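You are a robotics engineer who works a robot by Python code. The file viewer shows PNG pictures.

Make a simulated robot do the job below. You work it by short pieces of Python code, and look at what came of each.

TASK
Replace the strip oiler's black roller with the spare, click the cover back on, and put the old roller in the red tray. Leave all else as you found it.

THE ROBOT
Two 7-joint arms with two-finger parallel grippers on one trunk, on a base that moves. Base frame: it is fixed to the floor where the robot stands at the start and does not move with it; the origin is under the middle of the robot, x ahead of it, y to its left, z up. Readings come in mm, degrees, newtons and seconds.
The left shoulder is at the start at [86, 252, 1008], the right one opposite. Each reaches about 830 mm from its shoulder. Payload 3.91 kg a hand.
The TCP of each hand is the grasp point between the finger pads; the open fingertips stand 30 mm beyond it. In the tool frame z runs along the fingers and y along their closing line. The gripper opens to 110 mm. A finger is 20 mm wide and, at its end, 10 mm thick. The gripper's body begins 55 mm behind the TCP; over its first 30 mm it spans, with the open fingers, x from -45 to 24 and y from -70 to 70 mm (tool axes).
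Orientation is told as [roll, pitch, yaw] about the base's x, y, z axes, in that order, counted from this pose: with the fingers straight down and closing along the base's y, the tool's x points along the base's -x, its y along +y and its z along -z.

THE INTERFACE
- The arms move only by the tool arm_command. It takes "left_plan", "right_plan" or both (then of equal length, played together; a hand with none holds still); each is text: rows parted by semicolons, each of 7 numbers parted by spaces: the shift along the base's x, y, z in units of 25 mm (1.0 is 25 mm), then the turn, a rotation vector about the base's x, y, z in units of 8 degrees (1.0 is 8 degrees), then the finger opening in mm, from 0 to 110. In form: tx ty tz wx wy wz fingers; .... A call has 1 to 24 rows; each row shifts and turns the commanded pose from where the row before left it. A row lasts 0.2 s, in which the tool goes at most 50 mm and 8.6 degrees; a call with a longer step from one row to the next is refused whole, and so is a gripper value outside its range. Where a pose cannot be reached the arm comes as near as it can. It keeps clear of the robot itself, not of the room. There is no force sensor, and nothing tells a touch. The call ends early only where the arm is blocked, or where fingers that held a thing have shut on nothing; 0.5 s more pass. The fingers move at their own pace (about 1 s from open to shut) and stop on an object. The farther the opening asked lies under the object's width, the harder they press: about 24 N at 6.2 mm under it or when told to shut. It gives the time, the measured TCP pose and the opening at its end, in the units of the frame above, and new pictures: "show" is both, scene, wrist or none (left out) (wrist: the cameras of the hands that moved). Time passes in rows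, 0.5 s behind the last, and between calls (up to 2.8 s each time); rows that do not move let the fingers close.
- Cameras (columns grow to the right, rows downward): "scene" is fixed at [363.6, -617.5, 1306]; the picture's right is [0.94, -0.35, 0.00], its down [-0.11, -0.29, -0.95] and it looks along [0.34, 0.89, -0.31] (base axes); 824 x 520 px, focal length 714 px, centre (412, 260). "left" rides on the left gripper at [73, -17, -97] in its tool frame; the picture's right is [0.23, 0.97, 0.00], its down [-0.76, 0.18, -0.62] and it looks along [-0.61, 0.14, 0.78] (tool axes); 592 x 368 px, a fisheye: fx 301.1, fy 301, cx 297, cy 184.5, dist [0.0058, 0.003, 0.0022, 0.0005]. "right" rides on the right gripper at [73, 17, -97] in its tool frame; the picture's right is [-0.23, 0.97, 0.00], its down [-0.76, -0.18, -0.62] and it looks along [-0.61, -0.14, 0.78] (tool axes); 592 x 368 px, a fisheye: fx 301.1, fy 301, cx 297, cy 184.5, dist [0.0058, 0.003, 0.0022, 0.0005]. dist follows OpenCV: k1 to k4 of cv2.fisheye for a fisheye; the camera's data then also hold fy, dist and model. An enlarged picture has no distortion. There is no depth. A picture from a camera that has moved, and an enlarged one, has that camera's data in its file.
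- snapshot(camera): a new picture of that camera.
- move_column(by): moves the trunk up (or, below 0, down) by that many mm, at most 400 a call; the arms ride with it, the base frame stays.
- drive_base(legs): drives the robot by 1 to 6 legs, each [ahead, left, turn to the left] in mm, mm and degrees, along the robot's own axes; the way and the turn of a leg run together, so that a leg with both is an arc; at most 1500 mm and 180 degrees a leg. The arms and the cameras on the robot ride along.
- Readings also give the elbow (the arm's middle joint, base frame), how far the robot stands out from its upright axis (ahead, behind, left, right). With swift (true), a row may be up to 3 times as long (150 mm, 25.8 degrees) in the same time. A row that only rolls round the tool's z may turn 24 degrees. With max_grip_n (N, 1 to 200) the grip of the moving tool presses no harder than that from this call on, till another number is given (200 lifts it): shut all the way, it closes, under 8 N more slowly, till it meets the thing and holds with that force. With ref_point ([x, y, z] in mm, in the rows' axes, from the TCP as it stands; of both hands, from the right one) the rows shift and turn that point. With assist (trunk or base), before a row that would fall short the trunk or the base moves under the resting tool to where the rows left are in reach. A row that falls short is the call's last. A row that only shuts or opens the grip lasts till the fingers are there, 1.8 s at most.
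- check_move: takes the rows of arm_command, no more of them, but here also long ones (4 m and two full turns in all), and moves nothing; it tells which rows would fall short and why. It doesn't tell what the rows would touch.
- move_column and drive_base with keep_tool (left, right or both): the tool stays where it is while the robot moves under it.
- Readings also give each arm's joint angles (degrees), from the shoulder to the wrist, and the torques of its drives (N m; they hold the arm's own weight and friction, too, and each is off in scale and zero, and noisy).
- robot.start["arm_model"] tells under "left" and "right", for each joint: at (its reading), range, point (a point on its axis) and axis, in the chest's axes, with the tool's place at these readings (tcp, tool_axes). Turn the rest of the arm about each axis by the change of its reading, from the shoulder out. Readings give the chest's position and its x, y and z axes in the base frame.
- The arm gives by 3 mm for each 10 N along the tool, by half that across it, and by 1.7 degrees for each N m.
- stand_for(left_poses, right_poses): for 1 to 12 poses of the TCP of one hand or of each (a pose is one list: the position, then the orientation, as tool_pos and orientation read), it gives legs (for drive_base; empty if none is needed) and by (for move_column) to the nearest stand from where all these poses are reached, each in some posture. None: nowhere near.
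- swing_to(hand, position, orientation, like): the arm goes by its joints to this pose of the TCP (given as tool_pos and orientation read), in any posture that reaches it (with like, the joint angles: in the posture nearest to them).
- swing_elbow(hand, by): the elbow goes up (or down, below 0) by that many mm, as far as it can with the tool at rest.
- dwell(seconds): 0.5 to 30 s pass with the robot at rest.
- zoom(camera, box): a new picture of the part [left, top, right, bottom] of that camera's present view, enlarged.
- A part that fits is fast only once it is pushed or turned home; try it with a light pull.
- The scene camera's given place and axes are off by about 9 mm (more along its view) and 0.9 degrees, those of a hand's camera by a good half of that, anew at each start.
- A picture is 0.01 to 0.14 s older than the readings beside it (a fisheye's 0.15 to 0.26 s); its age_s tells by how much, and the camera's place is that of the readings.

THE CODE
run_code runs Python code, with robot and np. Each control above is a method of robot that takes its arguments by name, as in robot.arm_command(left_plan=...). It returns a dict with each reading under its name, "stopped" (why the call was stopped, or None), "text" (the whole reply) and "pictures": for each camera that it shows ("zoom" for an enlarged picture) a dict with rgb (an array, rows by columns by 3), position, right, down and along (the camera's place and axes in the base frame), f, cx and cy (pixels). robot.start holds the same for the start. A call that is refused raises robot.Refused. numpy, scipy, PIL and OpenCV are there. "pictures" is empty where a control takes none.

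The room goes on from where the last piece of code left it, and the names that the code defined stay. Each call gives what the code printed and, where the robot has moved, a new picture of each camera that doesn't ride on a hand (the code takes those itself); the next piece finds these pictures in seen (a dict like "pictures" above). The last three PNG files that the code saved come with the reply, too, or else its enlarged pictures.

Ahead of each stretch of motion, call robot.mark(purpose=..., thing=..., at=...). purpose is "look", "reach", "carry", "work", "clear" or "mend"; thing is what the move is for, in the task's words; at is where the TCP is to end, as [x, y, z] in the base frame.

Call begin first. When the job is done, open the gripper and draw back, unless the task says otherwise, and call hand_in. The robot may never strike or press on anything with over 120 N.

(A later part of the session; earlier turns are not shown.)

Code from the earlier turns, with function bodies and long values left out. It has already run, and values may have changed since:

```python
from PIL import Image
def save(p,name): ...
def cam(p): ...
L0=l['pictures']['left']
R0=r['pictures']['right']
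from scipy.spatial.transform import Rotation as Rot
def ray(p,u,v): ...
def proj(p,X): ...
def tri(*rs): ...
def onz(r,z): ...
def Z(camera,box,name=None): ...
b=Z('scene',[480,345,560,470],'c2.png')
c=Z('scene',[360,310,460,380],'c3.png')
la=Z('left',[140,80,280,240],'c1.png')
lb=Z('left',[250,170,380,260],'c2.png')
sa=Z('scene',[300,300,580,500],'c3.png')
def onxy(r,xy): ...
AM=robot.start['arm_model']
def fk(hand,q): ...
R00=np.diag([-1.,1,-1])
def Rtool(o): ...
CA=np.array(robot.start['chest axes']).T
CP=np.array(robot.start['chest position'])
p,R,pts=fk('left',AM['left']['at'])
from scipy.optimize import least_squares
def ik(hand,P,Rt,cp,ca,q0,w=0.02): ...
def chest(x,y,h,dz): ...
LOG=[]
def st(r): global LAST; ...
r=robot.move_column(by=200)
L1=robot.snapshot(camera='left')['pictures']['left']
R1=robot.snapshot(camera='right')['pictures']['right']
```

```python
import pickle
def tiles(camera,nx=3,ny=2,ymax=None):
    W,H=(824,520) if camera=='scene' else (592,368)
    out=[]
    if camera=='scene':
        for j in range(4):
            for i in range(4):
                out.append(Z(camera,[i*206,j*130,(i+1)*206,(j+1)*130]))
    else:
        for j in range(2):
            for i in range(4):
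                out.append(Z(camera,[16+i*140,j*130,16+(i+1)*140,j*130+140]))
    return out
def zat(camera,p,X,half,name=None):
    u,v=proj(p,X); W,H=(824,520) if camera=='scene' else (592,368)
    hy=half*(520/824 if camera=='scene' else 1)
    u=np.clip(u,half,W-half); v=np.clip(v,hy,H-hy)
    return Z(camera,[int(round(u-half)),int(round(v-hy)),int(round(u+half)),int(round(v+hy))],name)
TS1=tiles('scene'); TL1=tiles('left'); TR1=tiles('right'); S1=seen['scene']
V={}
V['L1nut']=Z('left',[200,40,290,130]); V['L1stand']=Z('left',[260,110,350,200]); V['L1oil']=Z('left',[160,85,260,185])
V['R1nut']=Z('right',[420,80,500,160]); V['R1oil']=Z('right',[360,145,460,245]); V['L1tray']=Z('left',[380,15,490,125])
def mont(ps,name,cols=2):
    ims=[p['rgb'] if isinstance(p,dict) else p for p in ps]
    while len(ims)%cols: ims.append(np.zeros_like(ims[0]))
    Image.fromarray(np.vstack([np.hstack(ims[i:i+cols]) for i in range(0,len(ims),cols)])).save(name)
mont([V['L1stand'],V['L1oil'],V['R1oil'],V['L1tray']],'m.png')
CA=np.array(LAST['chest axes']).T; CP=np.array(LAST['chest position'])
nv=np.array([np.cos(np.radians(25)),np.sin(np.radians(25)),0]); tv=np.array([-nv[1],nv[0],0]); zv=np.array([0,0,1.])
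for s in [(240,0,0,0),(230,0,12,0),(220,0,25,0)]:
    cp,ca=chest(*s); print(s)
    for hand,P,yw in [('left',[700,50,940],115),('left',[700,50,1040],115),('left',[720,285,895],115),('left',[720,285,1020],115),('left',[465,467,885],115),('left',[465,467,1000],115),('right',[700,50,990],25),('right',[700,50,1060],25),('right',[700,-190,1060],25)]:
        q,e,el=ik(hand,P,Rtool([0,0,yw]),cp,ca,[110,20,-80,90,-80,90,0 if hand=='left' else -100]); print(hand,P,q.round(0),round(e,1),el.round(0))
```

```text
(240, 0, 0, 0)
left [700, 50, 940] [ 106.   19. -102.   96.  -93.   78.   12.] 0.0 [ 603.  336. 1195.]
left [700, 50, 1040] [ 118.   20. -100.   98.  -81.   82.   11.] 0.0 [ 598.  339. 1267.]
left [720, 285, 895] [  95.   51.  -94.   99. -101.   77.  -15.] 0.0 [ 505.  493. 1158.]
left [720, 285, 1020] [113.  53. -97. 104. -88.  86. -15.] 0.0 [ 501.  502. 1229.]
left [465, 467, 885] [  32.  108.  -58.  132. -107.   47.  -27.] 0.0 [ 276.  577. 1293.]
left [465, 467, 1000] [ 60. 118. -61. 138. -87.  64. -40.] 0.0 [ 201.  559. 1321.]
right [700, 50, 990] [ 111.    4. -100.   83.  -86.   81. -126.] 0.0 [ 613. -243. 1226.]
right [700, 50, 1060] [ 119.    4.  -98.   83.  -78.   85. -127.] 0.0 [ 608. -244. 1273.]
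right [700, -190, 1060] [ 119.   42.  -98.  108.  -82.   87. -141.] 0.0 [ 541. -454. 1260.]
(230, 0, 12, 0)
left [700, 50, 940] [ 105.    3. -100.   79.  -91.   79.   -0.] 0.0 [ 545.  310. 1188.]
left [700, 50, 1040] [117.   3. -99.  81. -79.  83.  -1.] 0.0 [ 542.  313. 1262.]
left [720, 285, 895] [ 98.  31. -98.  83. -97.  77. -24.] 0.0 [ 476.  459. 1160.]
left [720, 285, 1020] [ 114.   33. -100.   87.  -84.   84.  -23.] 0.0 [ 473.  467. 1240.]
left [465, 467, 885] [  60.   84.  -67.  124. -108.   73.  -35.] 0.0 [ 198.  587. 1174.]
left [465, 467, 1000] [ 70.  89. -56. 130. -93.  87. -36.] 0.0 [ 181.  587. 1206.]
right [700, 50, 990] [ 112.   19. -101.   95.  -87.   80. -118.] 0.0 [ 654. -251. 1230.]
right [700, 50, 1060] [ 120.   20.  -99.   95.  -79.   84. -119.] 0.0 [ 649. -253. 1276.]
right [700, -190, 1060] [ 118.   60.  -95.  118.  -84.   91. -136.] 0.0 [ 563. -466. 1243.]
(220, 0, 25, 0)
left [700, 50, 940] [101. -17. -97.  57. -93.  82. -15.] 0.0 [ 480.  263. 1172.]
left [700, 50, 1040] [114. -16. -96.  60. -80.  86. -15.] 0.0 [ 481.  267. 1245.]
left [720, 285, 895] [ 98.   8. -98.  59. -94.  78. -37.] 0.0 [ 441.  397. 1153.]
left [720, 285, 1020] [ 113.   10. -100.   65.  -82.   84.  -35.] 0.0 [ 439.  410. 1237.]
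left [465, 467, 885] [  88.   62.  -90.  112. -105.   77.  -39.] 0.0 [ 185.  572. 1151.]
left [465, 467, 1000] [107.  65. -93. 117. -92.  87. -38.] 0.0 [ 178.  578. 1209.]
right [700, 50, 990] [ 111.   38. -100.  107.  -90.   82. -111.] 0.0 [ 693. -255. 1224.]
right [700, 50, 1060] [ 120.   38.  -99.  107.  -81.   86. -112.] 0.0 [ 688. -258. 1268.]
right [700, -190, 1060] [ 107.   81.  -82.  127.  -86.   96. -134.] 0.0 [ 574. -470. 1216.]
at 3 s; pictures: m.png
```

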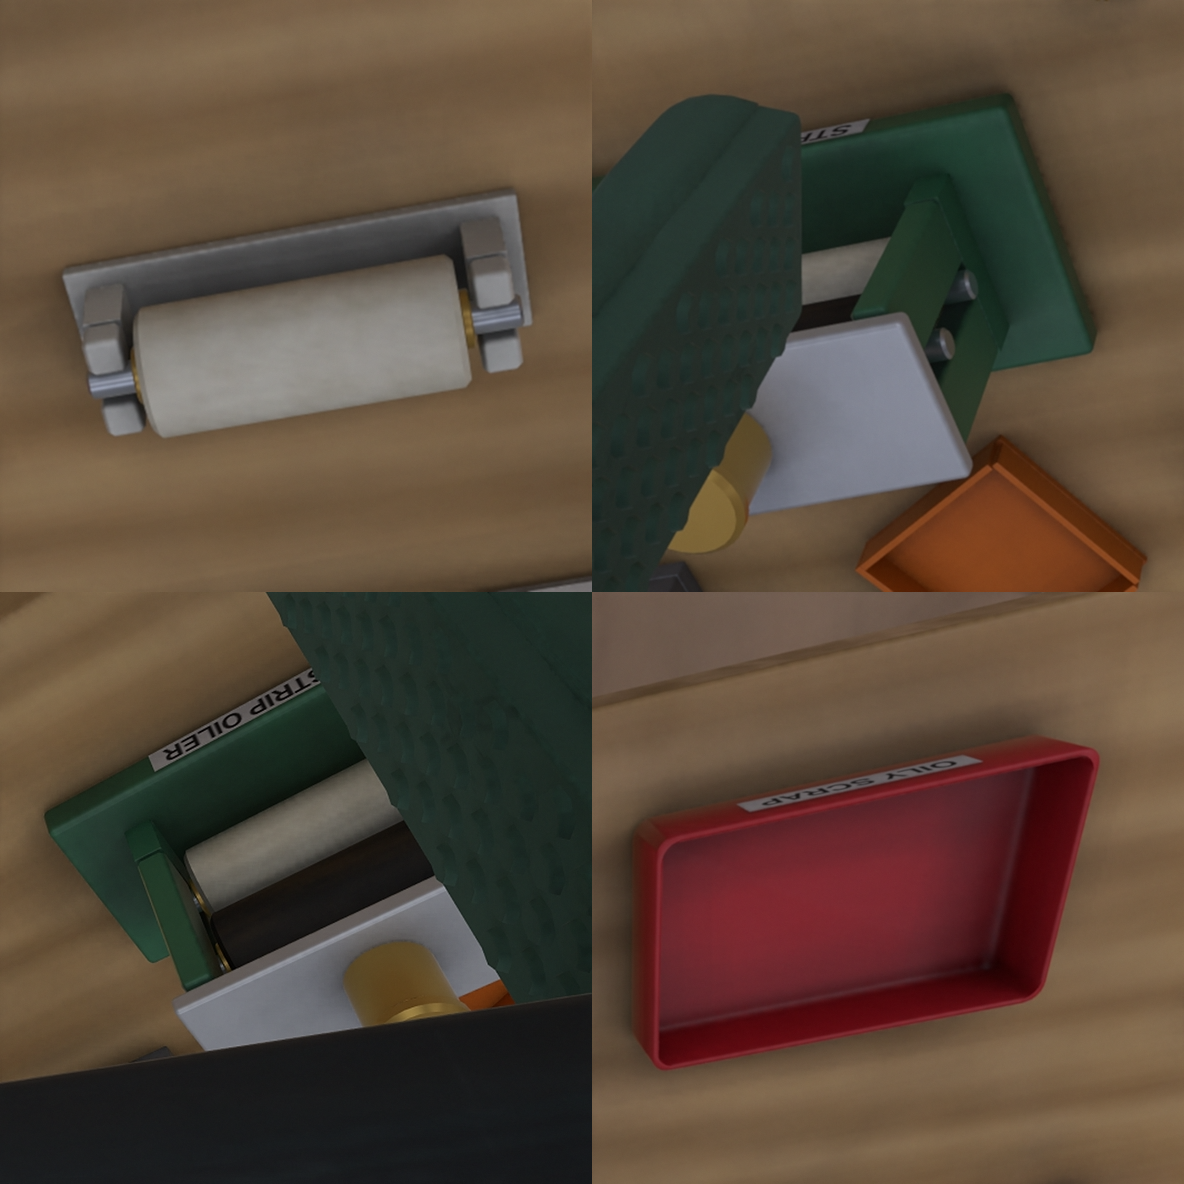

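```python
robot.mark(purpose='reach',thing="strip oiler's cover",at=[592,-42,1270])
r=robot.drive_base(legs=[[230,-15,12]]); st(r)
def snap(c):
    r=robot.snapshot(camera=c); p=r['pictures'][c]; return p
L2=snap('left'); R2=snap('right')
Image.fromarray(np.vstack([L2['rgb'],R2['rgb']])).resize((592*2,368*4),Image.LANCZOS).save('w.png')
TL2=tiles('left'); TR2=tiles('right')
rr=robot.snapshot(camera='left'); print(rr.keys())
np.set_printoptions(precision=4,suppress=True); print(cam(L2),cam(R2)); np.set_printoptions(precision=2,suppress=True)
```

```text
stopped None
time_s 5.2
left_tool_pos [644.3, 314.4, 1274.3]
left_orientation [0.1, 0.0, 12.7]
left_grip_width 110.1
left_joint angles [129.7, 36.2, -77.4, 88.8, -71.3, 115.2, -121.2]
left_joint torques [18.66, -0.98, 7.37, -2.35, 0.14, 0.17, -0.08]
left_elbow [433.1, 492.5, 1325.5]
right_tool_pos [595.8, -37.0, 1268.8]
right_orientation [-0.1, 0.0, 12.7]
right_grip_width 110.0
right_joint angles [125.5, 30.5, -64.0, 111.0, -60.7, 115.2, -89.2]
right_joint torques [16.51, -0.89, 8.96, -3.01, 0.23, 0.17, 0.07]
right_elbow [633.1, -306.0, 1315.7]
robot x, y, heading [233.0, 14.8, 12.9]
chest position [251.2, 15.8, 1217.4]
chest axes [[0.9289, 0.2088, -0.3058], [-0.2193, 0.9757, -0.0001], [0.2983, 0.0671, 0.9521]]
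dict_keys(['stopped', 'text', 'taken', 'pictures'])
{'position': array([ 577.3,  280.7, 1369.5]), 'right': array([-0.4365,  0.8997,  0.0014]), 'down': array([0.7033, 0.3403, 0.6241]), 'along': array([ 0.5611,  0.2734, -0.7814]), 'f': 301.1, 'cx': 297.0, 'cy': 184.5, 'fy': 301.0, 'dist': array([0.0058, 0.003 , 0.0022, 0.0005]), 'model': 'fisheye', 'age_s': 0.184} {'position': array([ 520.7,  -35.5, 1365.3]), 'right': array([ 0.0099,  1.    , -0.0002]), 'down': array([ 0.781 , -0.0076,  0.6245]), 'along': array([ 0.6245, -0.0064, -0.781 ]), 'f': 301.1, 'cx': 297.0, 'cy': 184.5, 'fy': 301.0, 'dist': array([0.0058, 0.003 , 0.0022, 0.0005]), 'model': 'fisheye', 'age_s': 0.189}
at 5 s; pictures: scene, w.png
```

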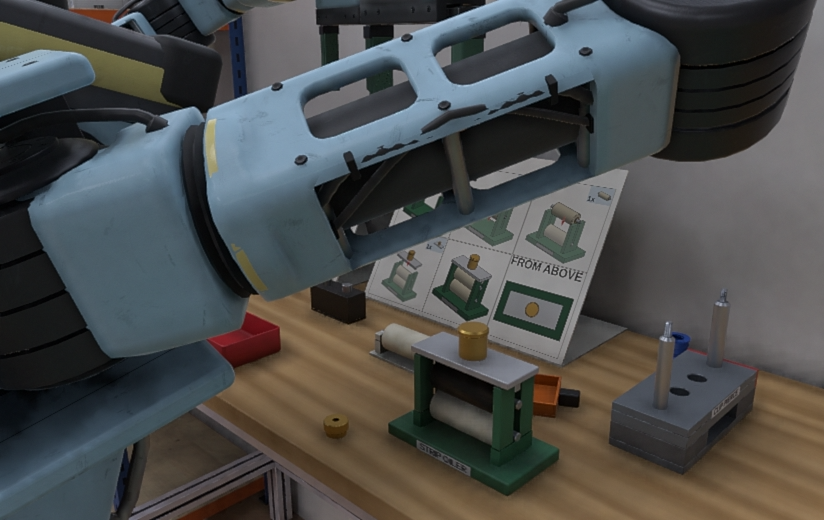

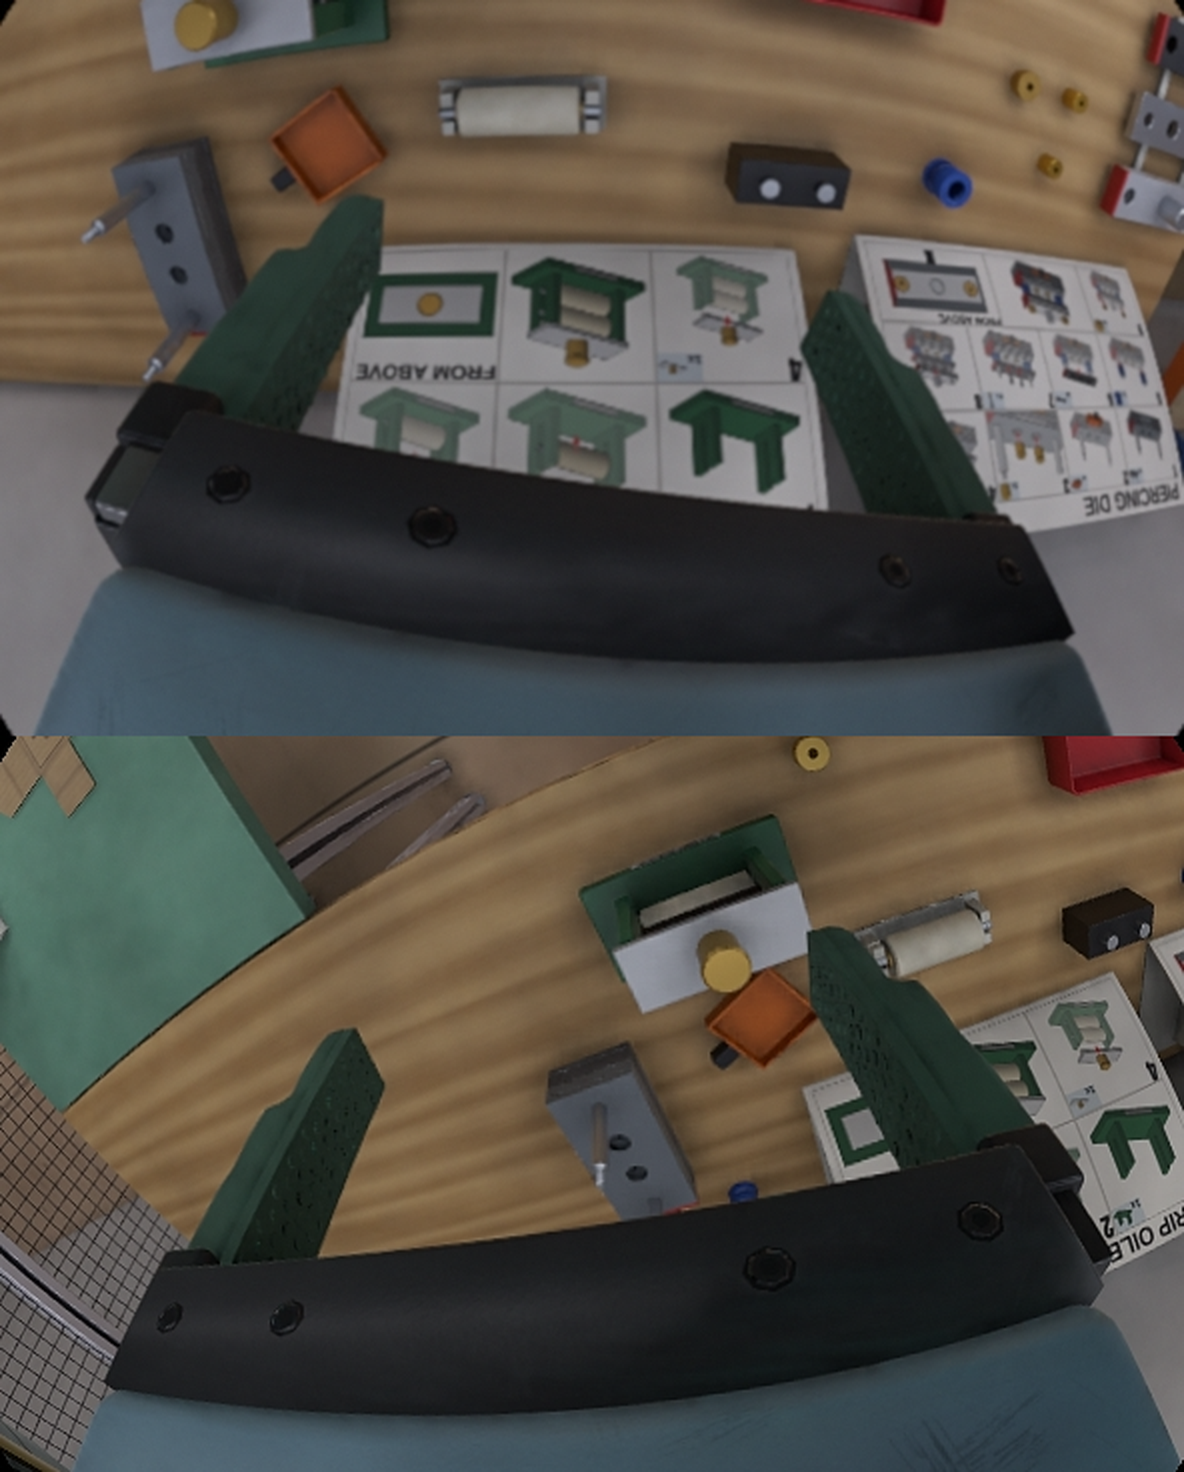

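```python
V['R2oil']=Z('right',[283,28,418,163]); V['R2nut']=Z('right',[370,0,450,80]); V['L2stand']=Z('left',[212,5,312,105]); V['L2oil']=Z('left',[62,0,200,138]);V['R2stand']=Z('right',[420,50,510,140])
V['L1or']=Z('left',[185,135,275,225]); V['R2or']=Z('right',[335,100,425,190])
mont([V['R2oil'],V['L2stand'],V['L2oil'],V['R2stand']],'m.png')
mont([V['L1nut'],V['R1nut'],V['R2nut'],V['L1or'],V['R2or']],'m2.png',3)
```

```text
at 5 s; pictures: m.png, m2.png
```

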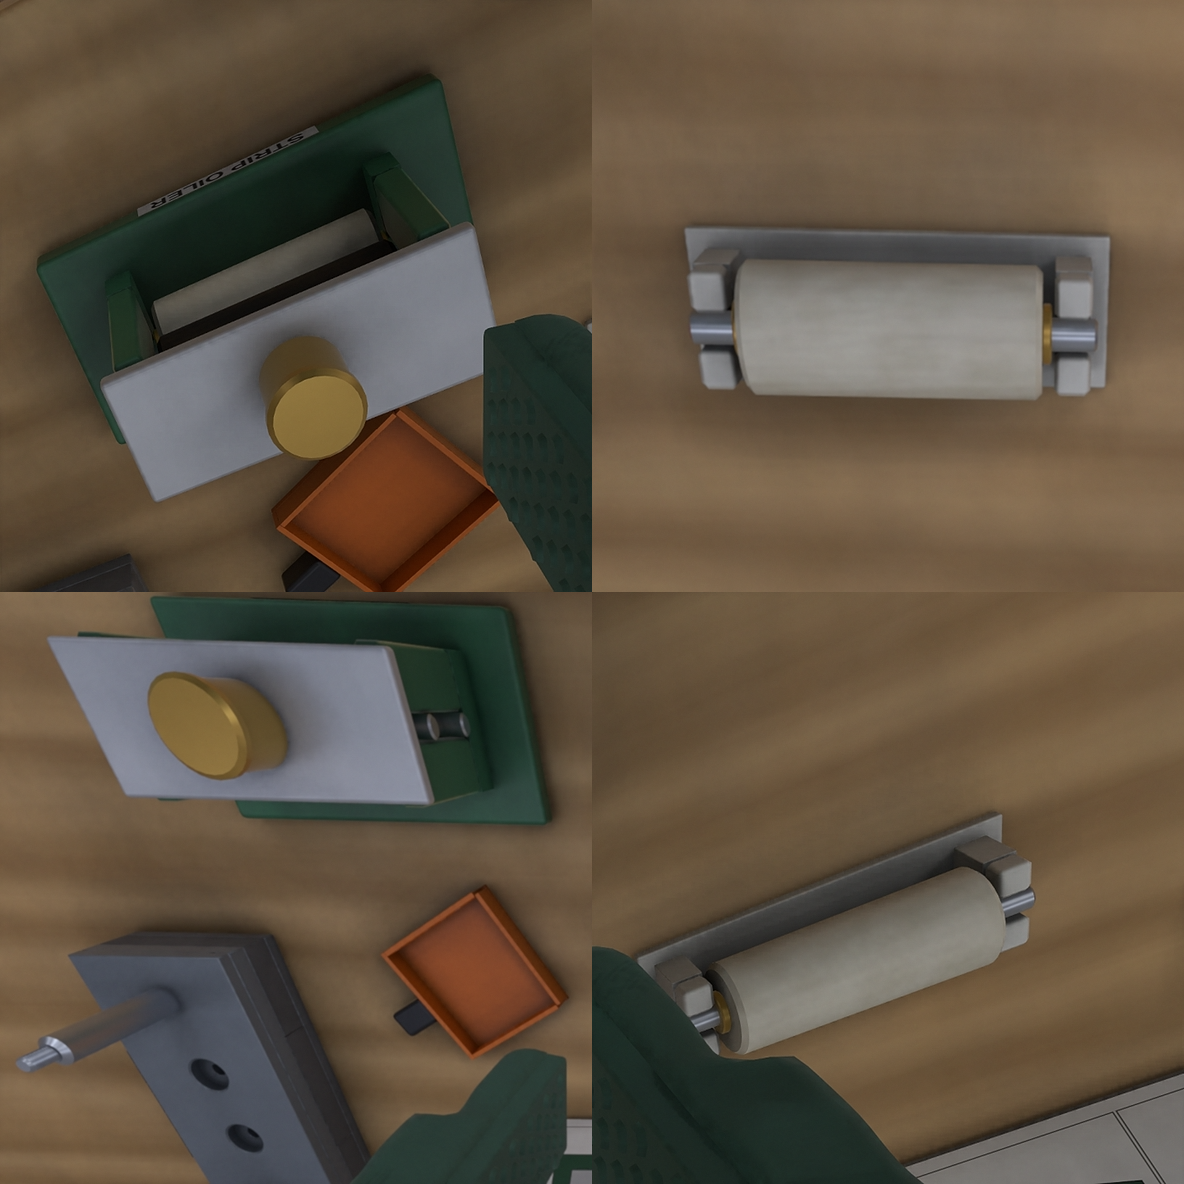

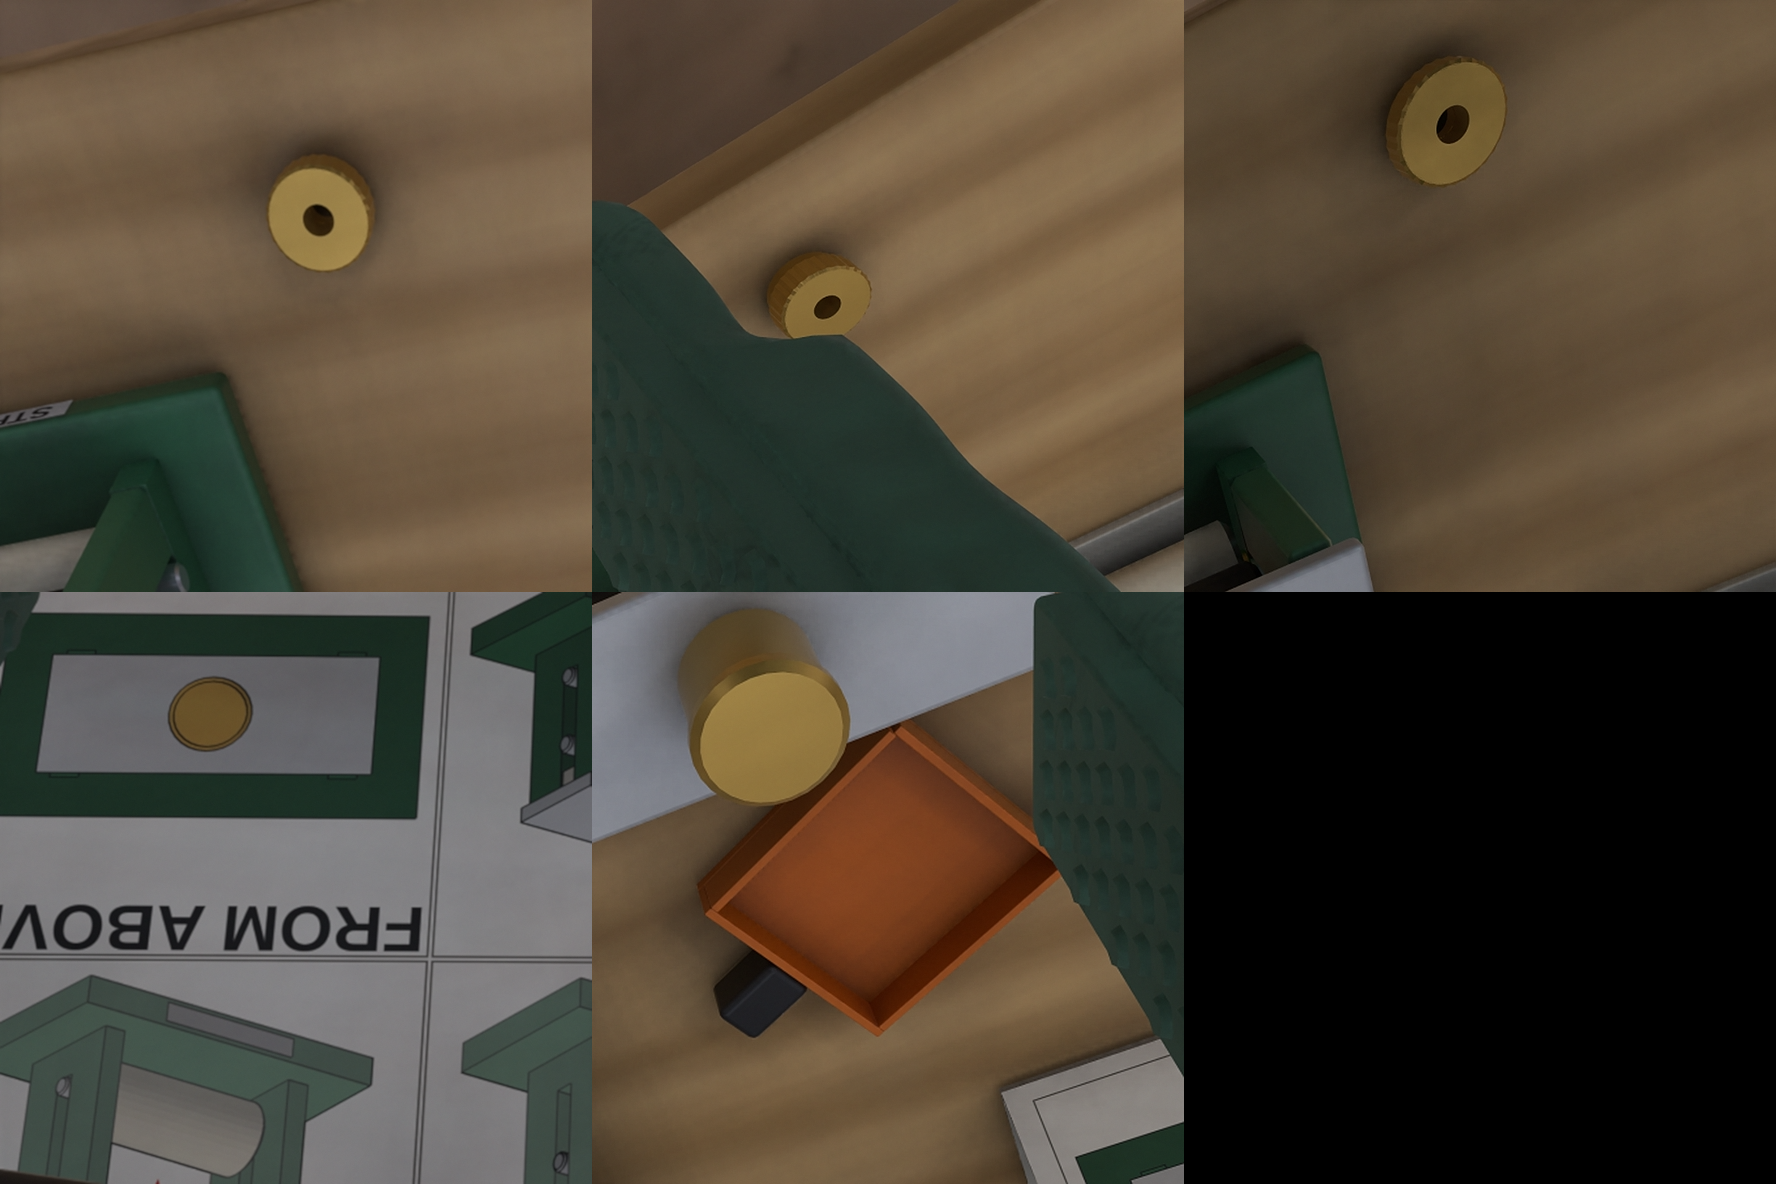

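```python
OBS=[]  # (point, camname, viewid, pic, u, v, sigma_px)
def ob(camn,vid,p,d,s=1.5):
    for k,(u,v) in d.items(): OBS.append((k,camn,vid,cam(p),u,v,s))
ob('left','L0',la,{'nut':(367,177),'sNR':(501,516)})
ob('left','L0',lb,{'sNL':(474,261),'sNR':(56,324)})
ob('scene','S',sa,{'nut':(141.5,311),'cNL':(337,119),'cFL':(419,82),'cFR':(669,175),'cNR':(588,220),'knob':(498.5,70),'gR':(722,107),'gL':(550,53),'gC':(651,25)})
ob('scene','S',c,{'sNL':(111,315)},2); ob('scene','S',b,{'oB':(559,251),'oC':(584,130),'kR':(569,56)},2)
ob('left','L1',V['L1nut'],{'nut':(318.5,220)}); ob('right','R1',V['R1nut'],{'nut':(235,307)}); ob('right','R2',V['R2nut'],{'nut':(269,124)})
ob('right','R2',V['R2oil'],{'cNR':(100,379),'cFR':(156,502),'cNL':(470,223),'knob':(317.5,419.5)})
ob('left','L2',V['L2oil'],{'cNR':(47,44),'cFR':(126,204),'cNL':(389,54),'cFL':(431,211),'knob':(193,133),'oA':(475,297),'oB':(382,363),'oC':(472,466)})
ob('left','L1',V['L1oil'],{'cNL':(312,316),'cFL':(378,476),'oA':(402,461),'oB':(265,571)})
ob('right','R1',V['R1oil'],{'cNR':(176,417)},2)
ob('right','R2',V['R2or'],{'knob':(179,145),'oA':(304,134),'oB':(113,321),'oC':(287,444),'kR':(441,509),'gR':(484,566)})
ob('left','L1',V['L1stand'],{'sNL':(516,194),'sNR':(63,274),'sFL':(532,323)})
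ob('left','L2',V['L2stand'],{'sNL':(518,237),'sNR':(93,229),'sFL':(514,387)})
ob('right','R2',V['R2stand'],{'sNL':(410,223)})
ob('left','L2',V['L1or'],{'gL':(430,25),'gC':(210.5,122)})
def cmat(p):
    M=np.array([p['right'],p['down'],p['along']],float).T
    U,_,Vt=np.linalg.svd(M); return U@Vt
CAL={'left':np.zeros(6),'right':np.zeros(6),'scene':np.zeros(6)}; VN={}
def corr(p,camn,vid=None,cal=None,vn=None):
    cal=CAL[camn] if cal is None else cal
    if vn is None: vn=VN.get(vid,np.zeros(6))
    M=cmat(p); q=dict(p)
    q['position']=np.array(p['position'])+M@cal[:3]+vn[:3]
    M2=Rot.from_rotvec(np.radians(vn[3:])).as_matrix()@M@Rot.from_rotvec(np.radians(cal[3:])).as_matrix()
    q['right'],q['down'],q['along']=M2.T
    return q
EXTRA=[]
def BA(verbose=True):
    global PTS
    names=sorted({o[0] for o in OBS}); views=sorted({o[2] for o in OBS if o[1]!='scene'})
    names=[n for n in names if len({o[2] for o in OBS if o[0]==n})>1]
    obs=[o for o in OBS if o[0] in names]
    X0=[tri(*[ray(o[3],o[4],o[5]) for o in obs if o[0]==n])[0] for n in names]
    x0=np.r_[np.zeros(18+6*len(views)),np.ravel(X0)]
    ci={'left':0,'right':6,'scene':12}
    def f(x,det=False):
        res=[]; X=x[18+6*len(views):].reshape(-1,3); cache={}
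        for o in obs:
            key=id(o[3]['position'])
            if key not in cache:
                vn=x[18+6*views.index(o[2]):][:6] if o[1]!='scene' else np.zeros(6)
                cache[key]=corr(o[3],o[1],cal=x[ci[o[1]]:ci[o[1]]+6],vn=vn)
            res.append((proj(cache[key],X[names.index(o[0])])-o[4:6])/o[6])
        if det: return res
        pri=np.r_[x[:6]/[3,3,3,.3,.3,.3],x[6:12]/[3,3,3,.3,.3,.3],x[12:18]/[5,5,9,.55,.55,.55],x[18:18+6*len(views)]/np.tile([.7,.7,.7,.08,.08,.08],len(views))]
        ex=[e({k:x[i:i+6] for k,i in ci.items()},dict(zip(names,X))) for e in EXTRA]
        return np.concatenate([np.ravel(res),pri]+ex)
    s=least_squares(f,x0,loss='soft_l1',f_scale=2.0)
    x=s.x; C=np.linalg.inv(s.jac.T@s.jac); sd=np.sqrt(np.diag(C))
    for k,i in ci.items():
        CAL[k]=x[i:i+6]; print(k,CAL[k],sd[i:i+6])
    for i,v in enumerate(views): VN[v]=x[18+6*i:][:6]
    PTS=dict(zip(names,x[18+6*len(views):].reshape(-1,3)))
    SD=dict(zip(names,sd[18+6*len(views):].reshape(-1,3)))
    if verbose:
        for n in names: print(n,PTS[n],SD[n])
        print({v:VN[v].round(2) for v in views})
    for o,r in zip(obs,f(x,True)):
        if np.linalg.norm(r)>1.8: print('big',o[0],o[2],r*o[6])
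    print('cost',s.cost,len(obs))
EXTRA.append(lambda c,P: np.array([P['cNL'][2]-P['cNR'][2],P['cFL'][2]-P['cFR'][2],P['cNL'][2]-P['cFL'][2],P['sNL'][2]-P['sNR'][2],P['sNL'][2]-P['sFL'][2]])/0.5)
BA()
```

```text
left [-3.63 -0.26  1.29  0.12 -0.06  0.55] [2.33 2.14 2.21 0.18 0.18 0.17]
right [-0.07 -0.01  1.28  0.16 -0.24 -0.18] [2.42 2.17 2.2  0.19 0.2  0.18]
scene [ 0.86 -9.85  9.02  0.45  0.37  0.39] [3.13 3.67 4.32 0.21 0.19 0.23]
cFL [690.38 125.68 970.89] [2.45 2.53 2.68]
cFR [747.48  -2.06 971.09] [2.63 2.74 2.7 ]
cNL [639.32 102.95 970.29] [2.33 2.48 2.65]
cNR [696.55 -24.93 970.59] [2.54 2.7  2.66]
gC [898.99 268.96 916.93] [3.22 2.82 3.39]
gL [859.75 317.67 887.07] [3.13 2.8  3.5 ]
gR [909.21 205.68 889.75] [3.52 3.12 3.63]
kR [901.   195.11 868.06] [3.44 3.1  3.61]
knob [ 693.56   50.21 1006.77] [2.41 2.53 2.59]
nut [555.71 137.48 873.43] [2.32 2.46 2.85]
oA [753.47 119.   874.44] [2.76 2.69 3.23]
oB [818.75  68.87 874.45] [2.93 2.83 3.14]
oC [867.19 133.08 875.04] [3.12 2.89 3.28]
sFL [704.37 352.11 859.76] [2.67 2.6  3.13]
sNL [661.   332.65 859.73] [2.55 2.53 3.09]
sNR [718.51 204.84 859.61] [2.71 2.6  3.1 ]
{'L0': array([-0.07, -0.02,  0.33,  0.01, -0.02, -0.02]), 'L1': array([-0.07, -0.28, -0.64, -0.04,  0.09,  0.01]), 'L2': array([ 0.18,  0.18,  0.2 ,  0.05, -0.04, -0.01]), 'R1': array([-0.24, -0.57, -0.41, -0.06,  0.06, -0.05]), 'R2': array([ 0.16,  0.62,  0.35,  0.05, -0.03,  0.05])}
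big cNR R2 [0.37 4.12]
big cNL R2 [3.34 0.35]
cost 28.66613169251638 52
at 5 s; pictures: none, as the robot has not moved
```

```python
YAW=24.15
nv=np.array([np.cos(np.radians(YAW)),np.sin(np.radians(YAW)),0]); tv=np.array([-nv[1],nv[0],0])
def W(n,t,z): return n*nv+t*tv+z*zv
def NT(P): P=np.array(P,float); return np.array([P@nv,P@tv,P[2]])
def eul(o): return Rot.from_euler('xyz',o,degrees=True)
CMD={h:{'p':np.array(LAST[h+'_tool_pos'],float),'R':eul(LAST[h+'_orientation']),'g':110.} for h in ('left','right')}
def prof(n,a=0.25):
    # trapezoid profile, n steps
    t=(np.arange(n*20)+.5)/(n*20); v=np.minimum(1,np.minimum(t,1-t)/a); s=np.cumsum(v); s/=s[-1]
    return s[19::20]
def path(h,way,o=None,g=None,n=None,step=35,rad=25,a=0.25,gspan=(0,1),rspan=(0,1)):
    c=CMD[h]; P=[c['p']]+[np.array(w,float) for w in way]
    Q=[P[0]]
    for i in range(1,len(P)-1):
        d0=P[i-1]-P[i]; d1=P[i+1]-P[i]; r=min(rad,np.linalg.norm(d0)/2,np.linalg.norm(d1)/2)
        A=P[i]+d0/np.linalg.norm(d0)*r; B=P[i]+d1/np.linalg.norm(d1)*r
        Q+=[(1-s)**2*A+2*s*(1-s)*P[i]+s*s*B for s in np.linspace(0,1,12)]
    Q.append(P[-1]); Q=np.array(Q); L=np.r_[0,np.cumsum(np.linalg.norm(np.diff(Q,axis=0),axis=1))]
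    Rg=c['R'] if o is None else eul(o); rv=np.degrees((Rg*c['R'].inv()).as_rotvec())
    if n is None: n=max(1,int(np.ceil(max(L[-1]/step,np.linalg.norm(rv)/8.3/(rspan[1]-rspan[0]))/(1-a))))
    s=np.r_[0,prof(n,a)]
    X=np.array([np.interp(s*L[-1],L,Q[:,k]) for k in range(3)]).T if L[-1]>0 else np.tile(Q[0],(n+1,1))
    g=c['g'] if g is None else g
    sr=np.clip((s-rspan[0])/(rspan[1]-rspan[0]),0,1)
    rows=[np.r_[(X[i+1]-X[i])/25,rv*(sr[i+1]-sr[i])/8,(g if s[i+1]>gspan[0] else c['g'])] for i in range(n)]
    return rows
def txt(rows): return '; '.join(' '.join('%.4f'%v for v in r) for r in rows)
def hold(h,n,g=None): return [np.r_[np.zeros(6),CMD[h]['g'] if g is None else g] for i in range(n)]
ERR={'left':[],'right':[]}
def run(left=None,right=None,check=False,**kw):
    pl={}
    n=max(len(left or []),len(right or []))
    for h,rows in (('left',left),('right',right)):
        if rows:
            while len(rows)<n: rows.append(np.r_[np.zeros(6),rows[-1][6]])
            pl[h+'_plan']=txt(rows)
    if check:
        r=robot.check_move(**pl); print(r['text']); return r
    r=robot.arm_command(**pl,**kw)
    global LAST; LAST=r; LOG.append({k:v for k,v in r.items() if k!='pictures'})
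    print('rows',n,'stopped',r['stopped'],'t',r['time_s'],'chest',r['chest position'])
    if r['stopped']: print(r['text'])
    for h,rows in (('left',left),('right',right)):
        c=CMD[h]
        for x in rows or []:
            c['p']=c['p']+np.round(x[:3],4)*25; c['R']=Rot.from_rotvec(np.radians(np.round(x[3:6],4)*8))*c['R']; c['g']=x[6]
        e=NT(r[h+'_tool_pos'])-NT(c['p']); eo=np.array(r[h+'_orientation'])-c['R'].as_euler('xyz',degrees=True)
        ERR[h].append(np.r_[e,eo])
        print(h,'cmd ntz',NT(c['p']),'meas-cmd',e,'ori',r[h+'_orientation'],'grip',r[h+'_grip_width'],'\n   q',r[h+'_joint angles'],'tau',r[h+'_joint torques'])
    return r
K=NT(PTS['knob']); print(K)
lrows=path('left',[W(660,15,1120)],[0,0,YAW+90],g=66,n=16,a=0.2)
rrows=path('right',[W(K[0],K[1],1065)],[0,0,YAW],g=62,n=16)
r=run(lrows,rrows,check=True)
```

```text
[ 653.4  -237.93 1006.77]
every row is in reach
at 5 s; pictures: scene
```

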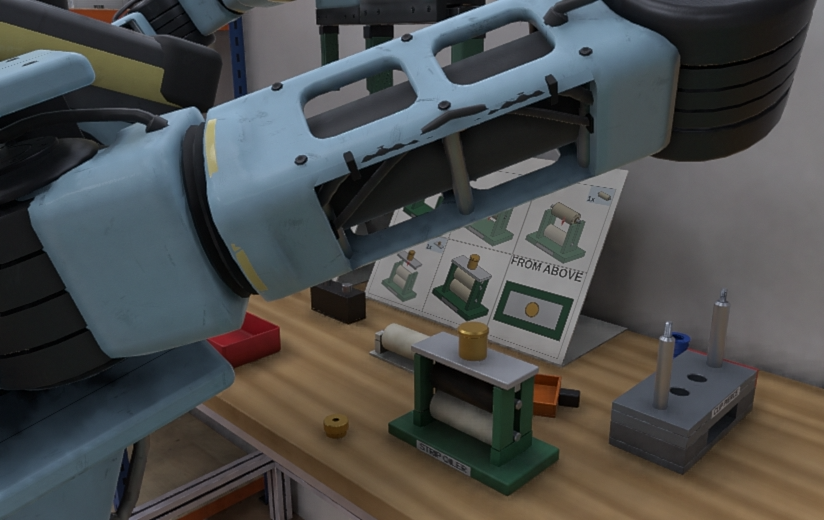

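```python
# finger pictures at full opening (for the hand cameras' calibration)
V['Lf110a']=Z('left',[140,85,220,165]); V['Lf110b']=Z('left',[380,130,460,210]); V['Rf110a']=Z('right',[130,130,210,210]); V['Rf110b']=Z('right',[380,85,460,165])
robot.mark(purpose='reach',thing="strip oiler's cover",at=list(W(K[0],K[1],1065)))
r=run(lrows,rrows)
L3=snap('left'); R3=snap('right')
Image.fromarray(np.vstack([L3['rgb'],R3['rgb']])).resize((592*2,368*4),Image.LANCZOS).save('w.png')
```

```text
rows 16 stopped None t 8.7 chest [252.0, 15.1, 1216.5]
left cmd ntz [ 660.01   15.   1120.  ] meas-cmd [-0.63 -1.15 -1.7 ] ori [0.1, -0.3, 114.2] grip 66.5 
   q [134.4, 43.6, -104.5, 115.4, -71.0, 86.2, -9.7] tau [15.89, -1.69, 7.59, -2.18, 0.01, 0.08, -0.07]
right cmd ntz [ 653.4  -237.94 1065.01] meas-cmd [0.41 0.35 0.89] ori [0.0, 0.1, 23.9] grip 61.6 
   q [115.8, 22.5, -92.4, 98.8, -82.7, 89.6, -115.1] tau [19.04, -0.27, 11.02, -0.73, 0.05, 0.04, 0.11]
at 9 s; pictures: scene, w.png
```

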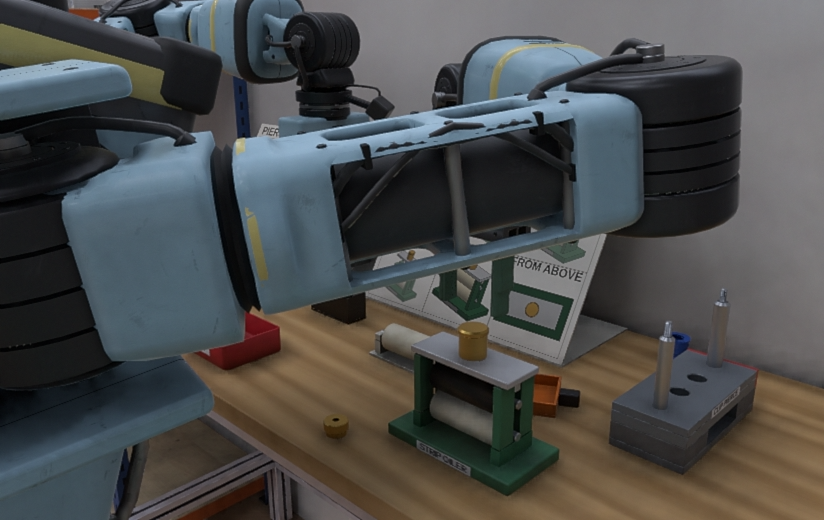

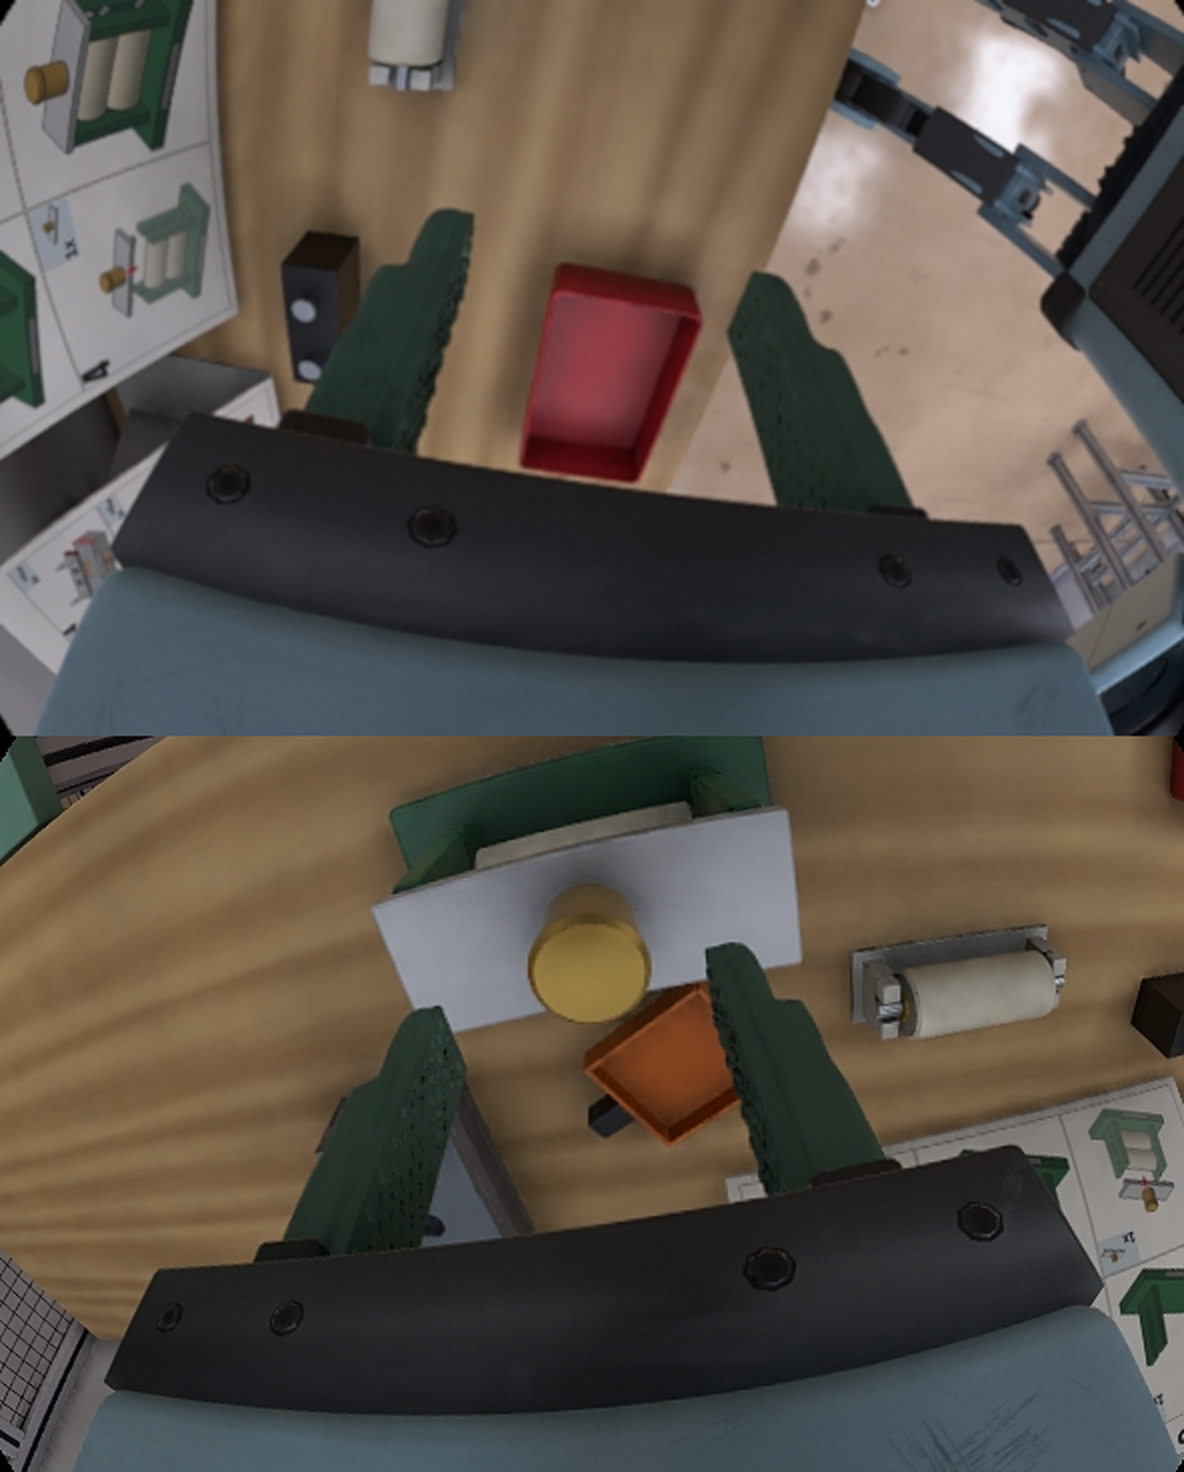

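```python
V['R3a']=Z('right',[175,30,335,190]); V['R3b']=Z('right',[290,10,450,170]); V['R3c']=Z('right',[415,60,545,190]); V['R3d']=Z('right',[280,110,410,240])
V['L3a']=Z('left',[165,0,255,90]); V['L3b']=Z('left',[10,80,140,210]); V['L3c']=Z('left',[245,120,375,250]); V['L3d']=Z('left',[0,0,120,120])
V['Lf66a']=Z('left',[180,95,260,175]); V['Lf66b']=Z('left',[350,125,430,205])
mont([V['R3a'],V['R3b'],V['R3c'],V['R3d']],'m.png'); mont([V['L3a'],V['L3b'],V['L3c'],V['L3d']],'m2.png')
mont([TS1[9],TS1[5]],'m3.png',1)
for k in ('R3a','R3b','R3c','R3d','L3a'):
    q=corr(V[k],'right' if k[0]=='R' else 'left'); print(k,{n:proj(q,X).round(0) for n,X in PTS.items() if (0<proj(q,X)).all() and (proj(q,X)<592).all()})
```

```text
R3a {'cFR': array([185., 462.]), 'cNR': array([ 72., 225.]), 'knob': array([447., 359.]), 'oB': array([440., 517.])}
R3b {'cFL': array([348., 413.]), 'cNL': array([345., 146.]), 'knob': array([ 22., 438.]), 'oA': array([184., 458.]), 'oB': array([ 15., 583.]), 'sNR': array([437., 393.])}
R3c {'sFL': array([395., 332.]), 'sNL': array([436., 216.]), 'sNR': array([ 41., 299.])}
R3d {'cFL': array([543.,  17.]), 'gR': array([426., 589.]), 'kR': array([390., 517.]), 'knob': array([64., 54.]), 'oA': array([301.,  83.]), 'oB': array([ 53., 265.]), 'oC': array([235., 429.])}
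L3a {'sFL': array([223., 302.]), 'sNL': array([432., 352.])}
at 9 s; pictures: m.png, m2.png, m3.png
```

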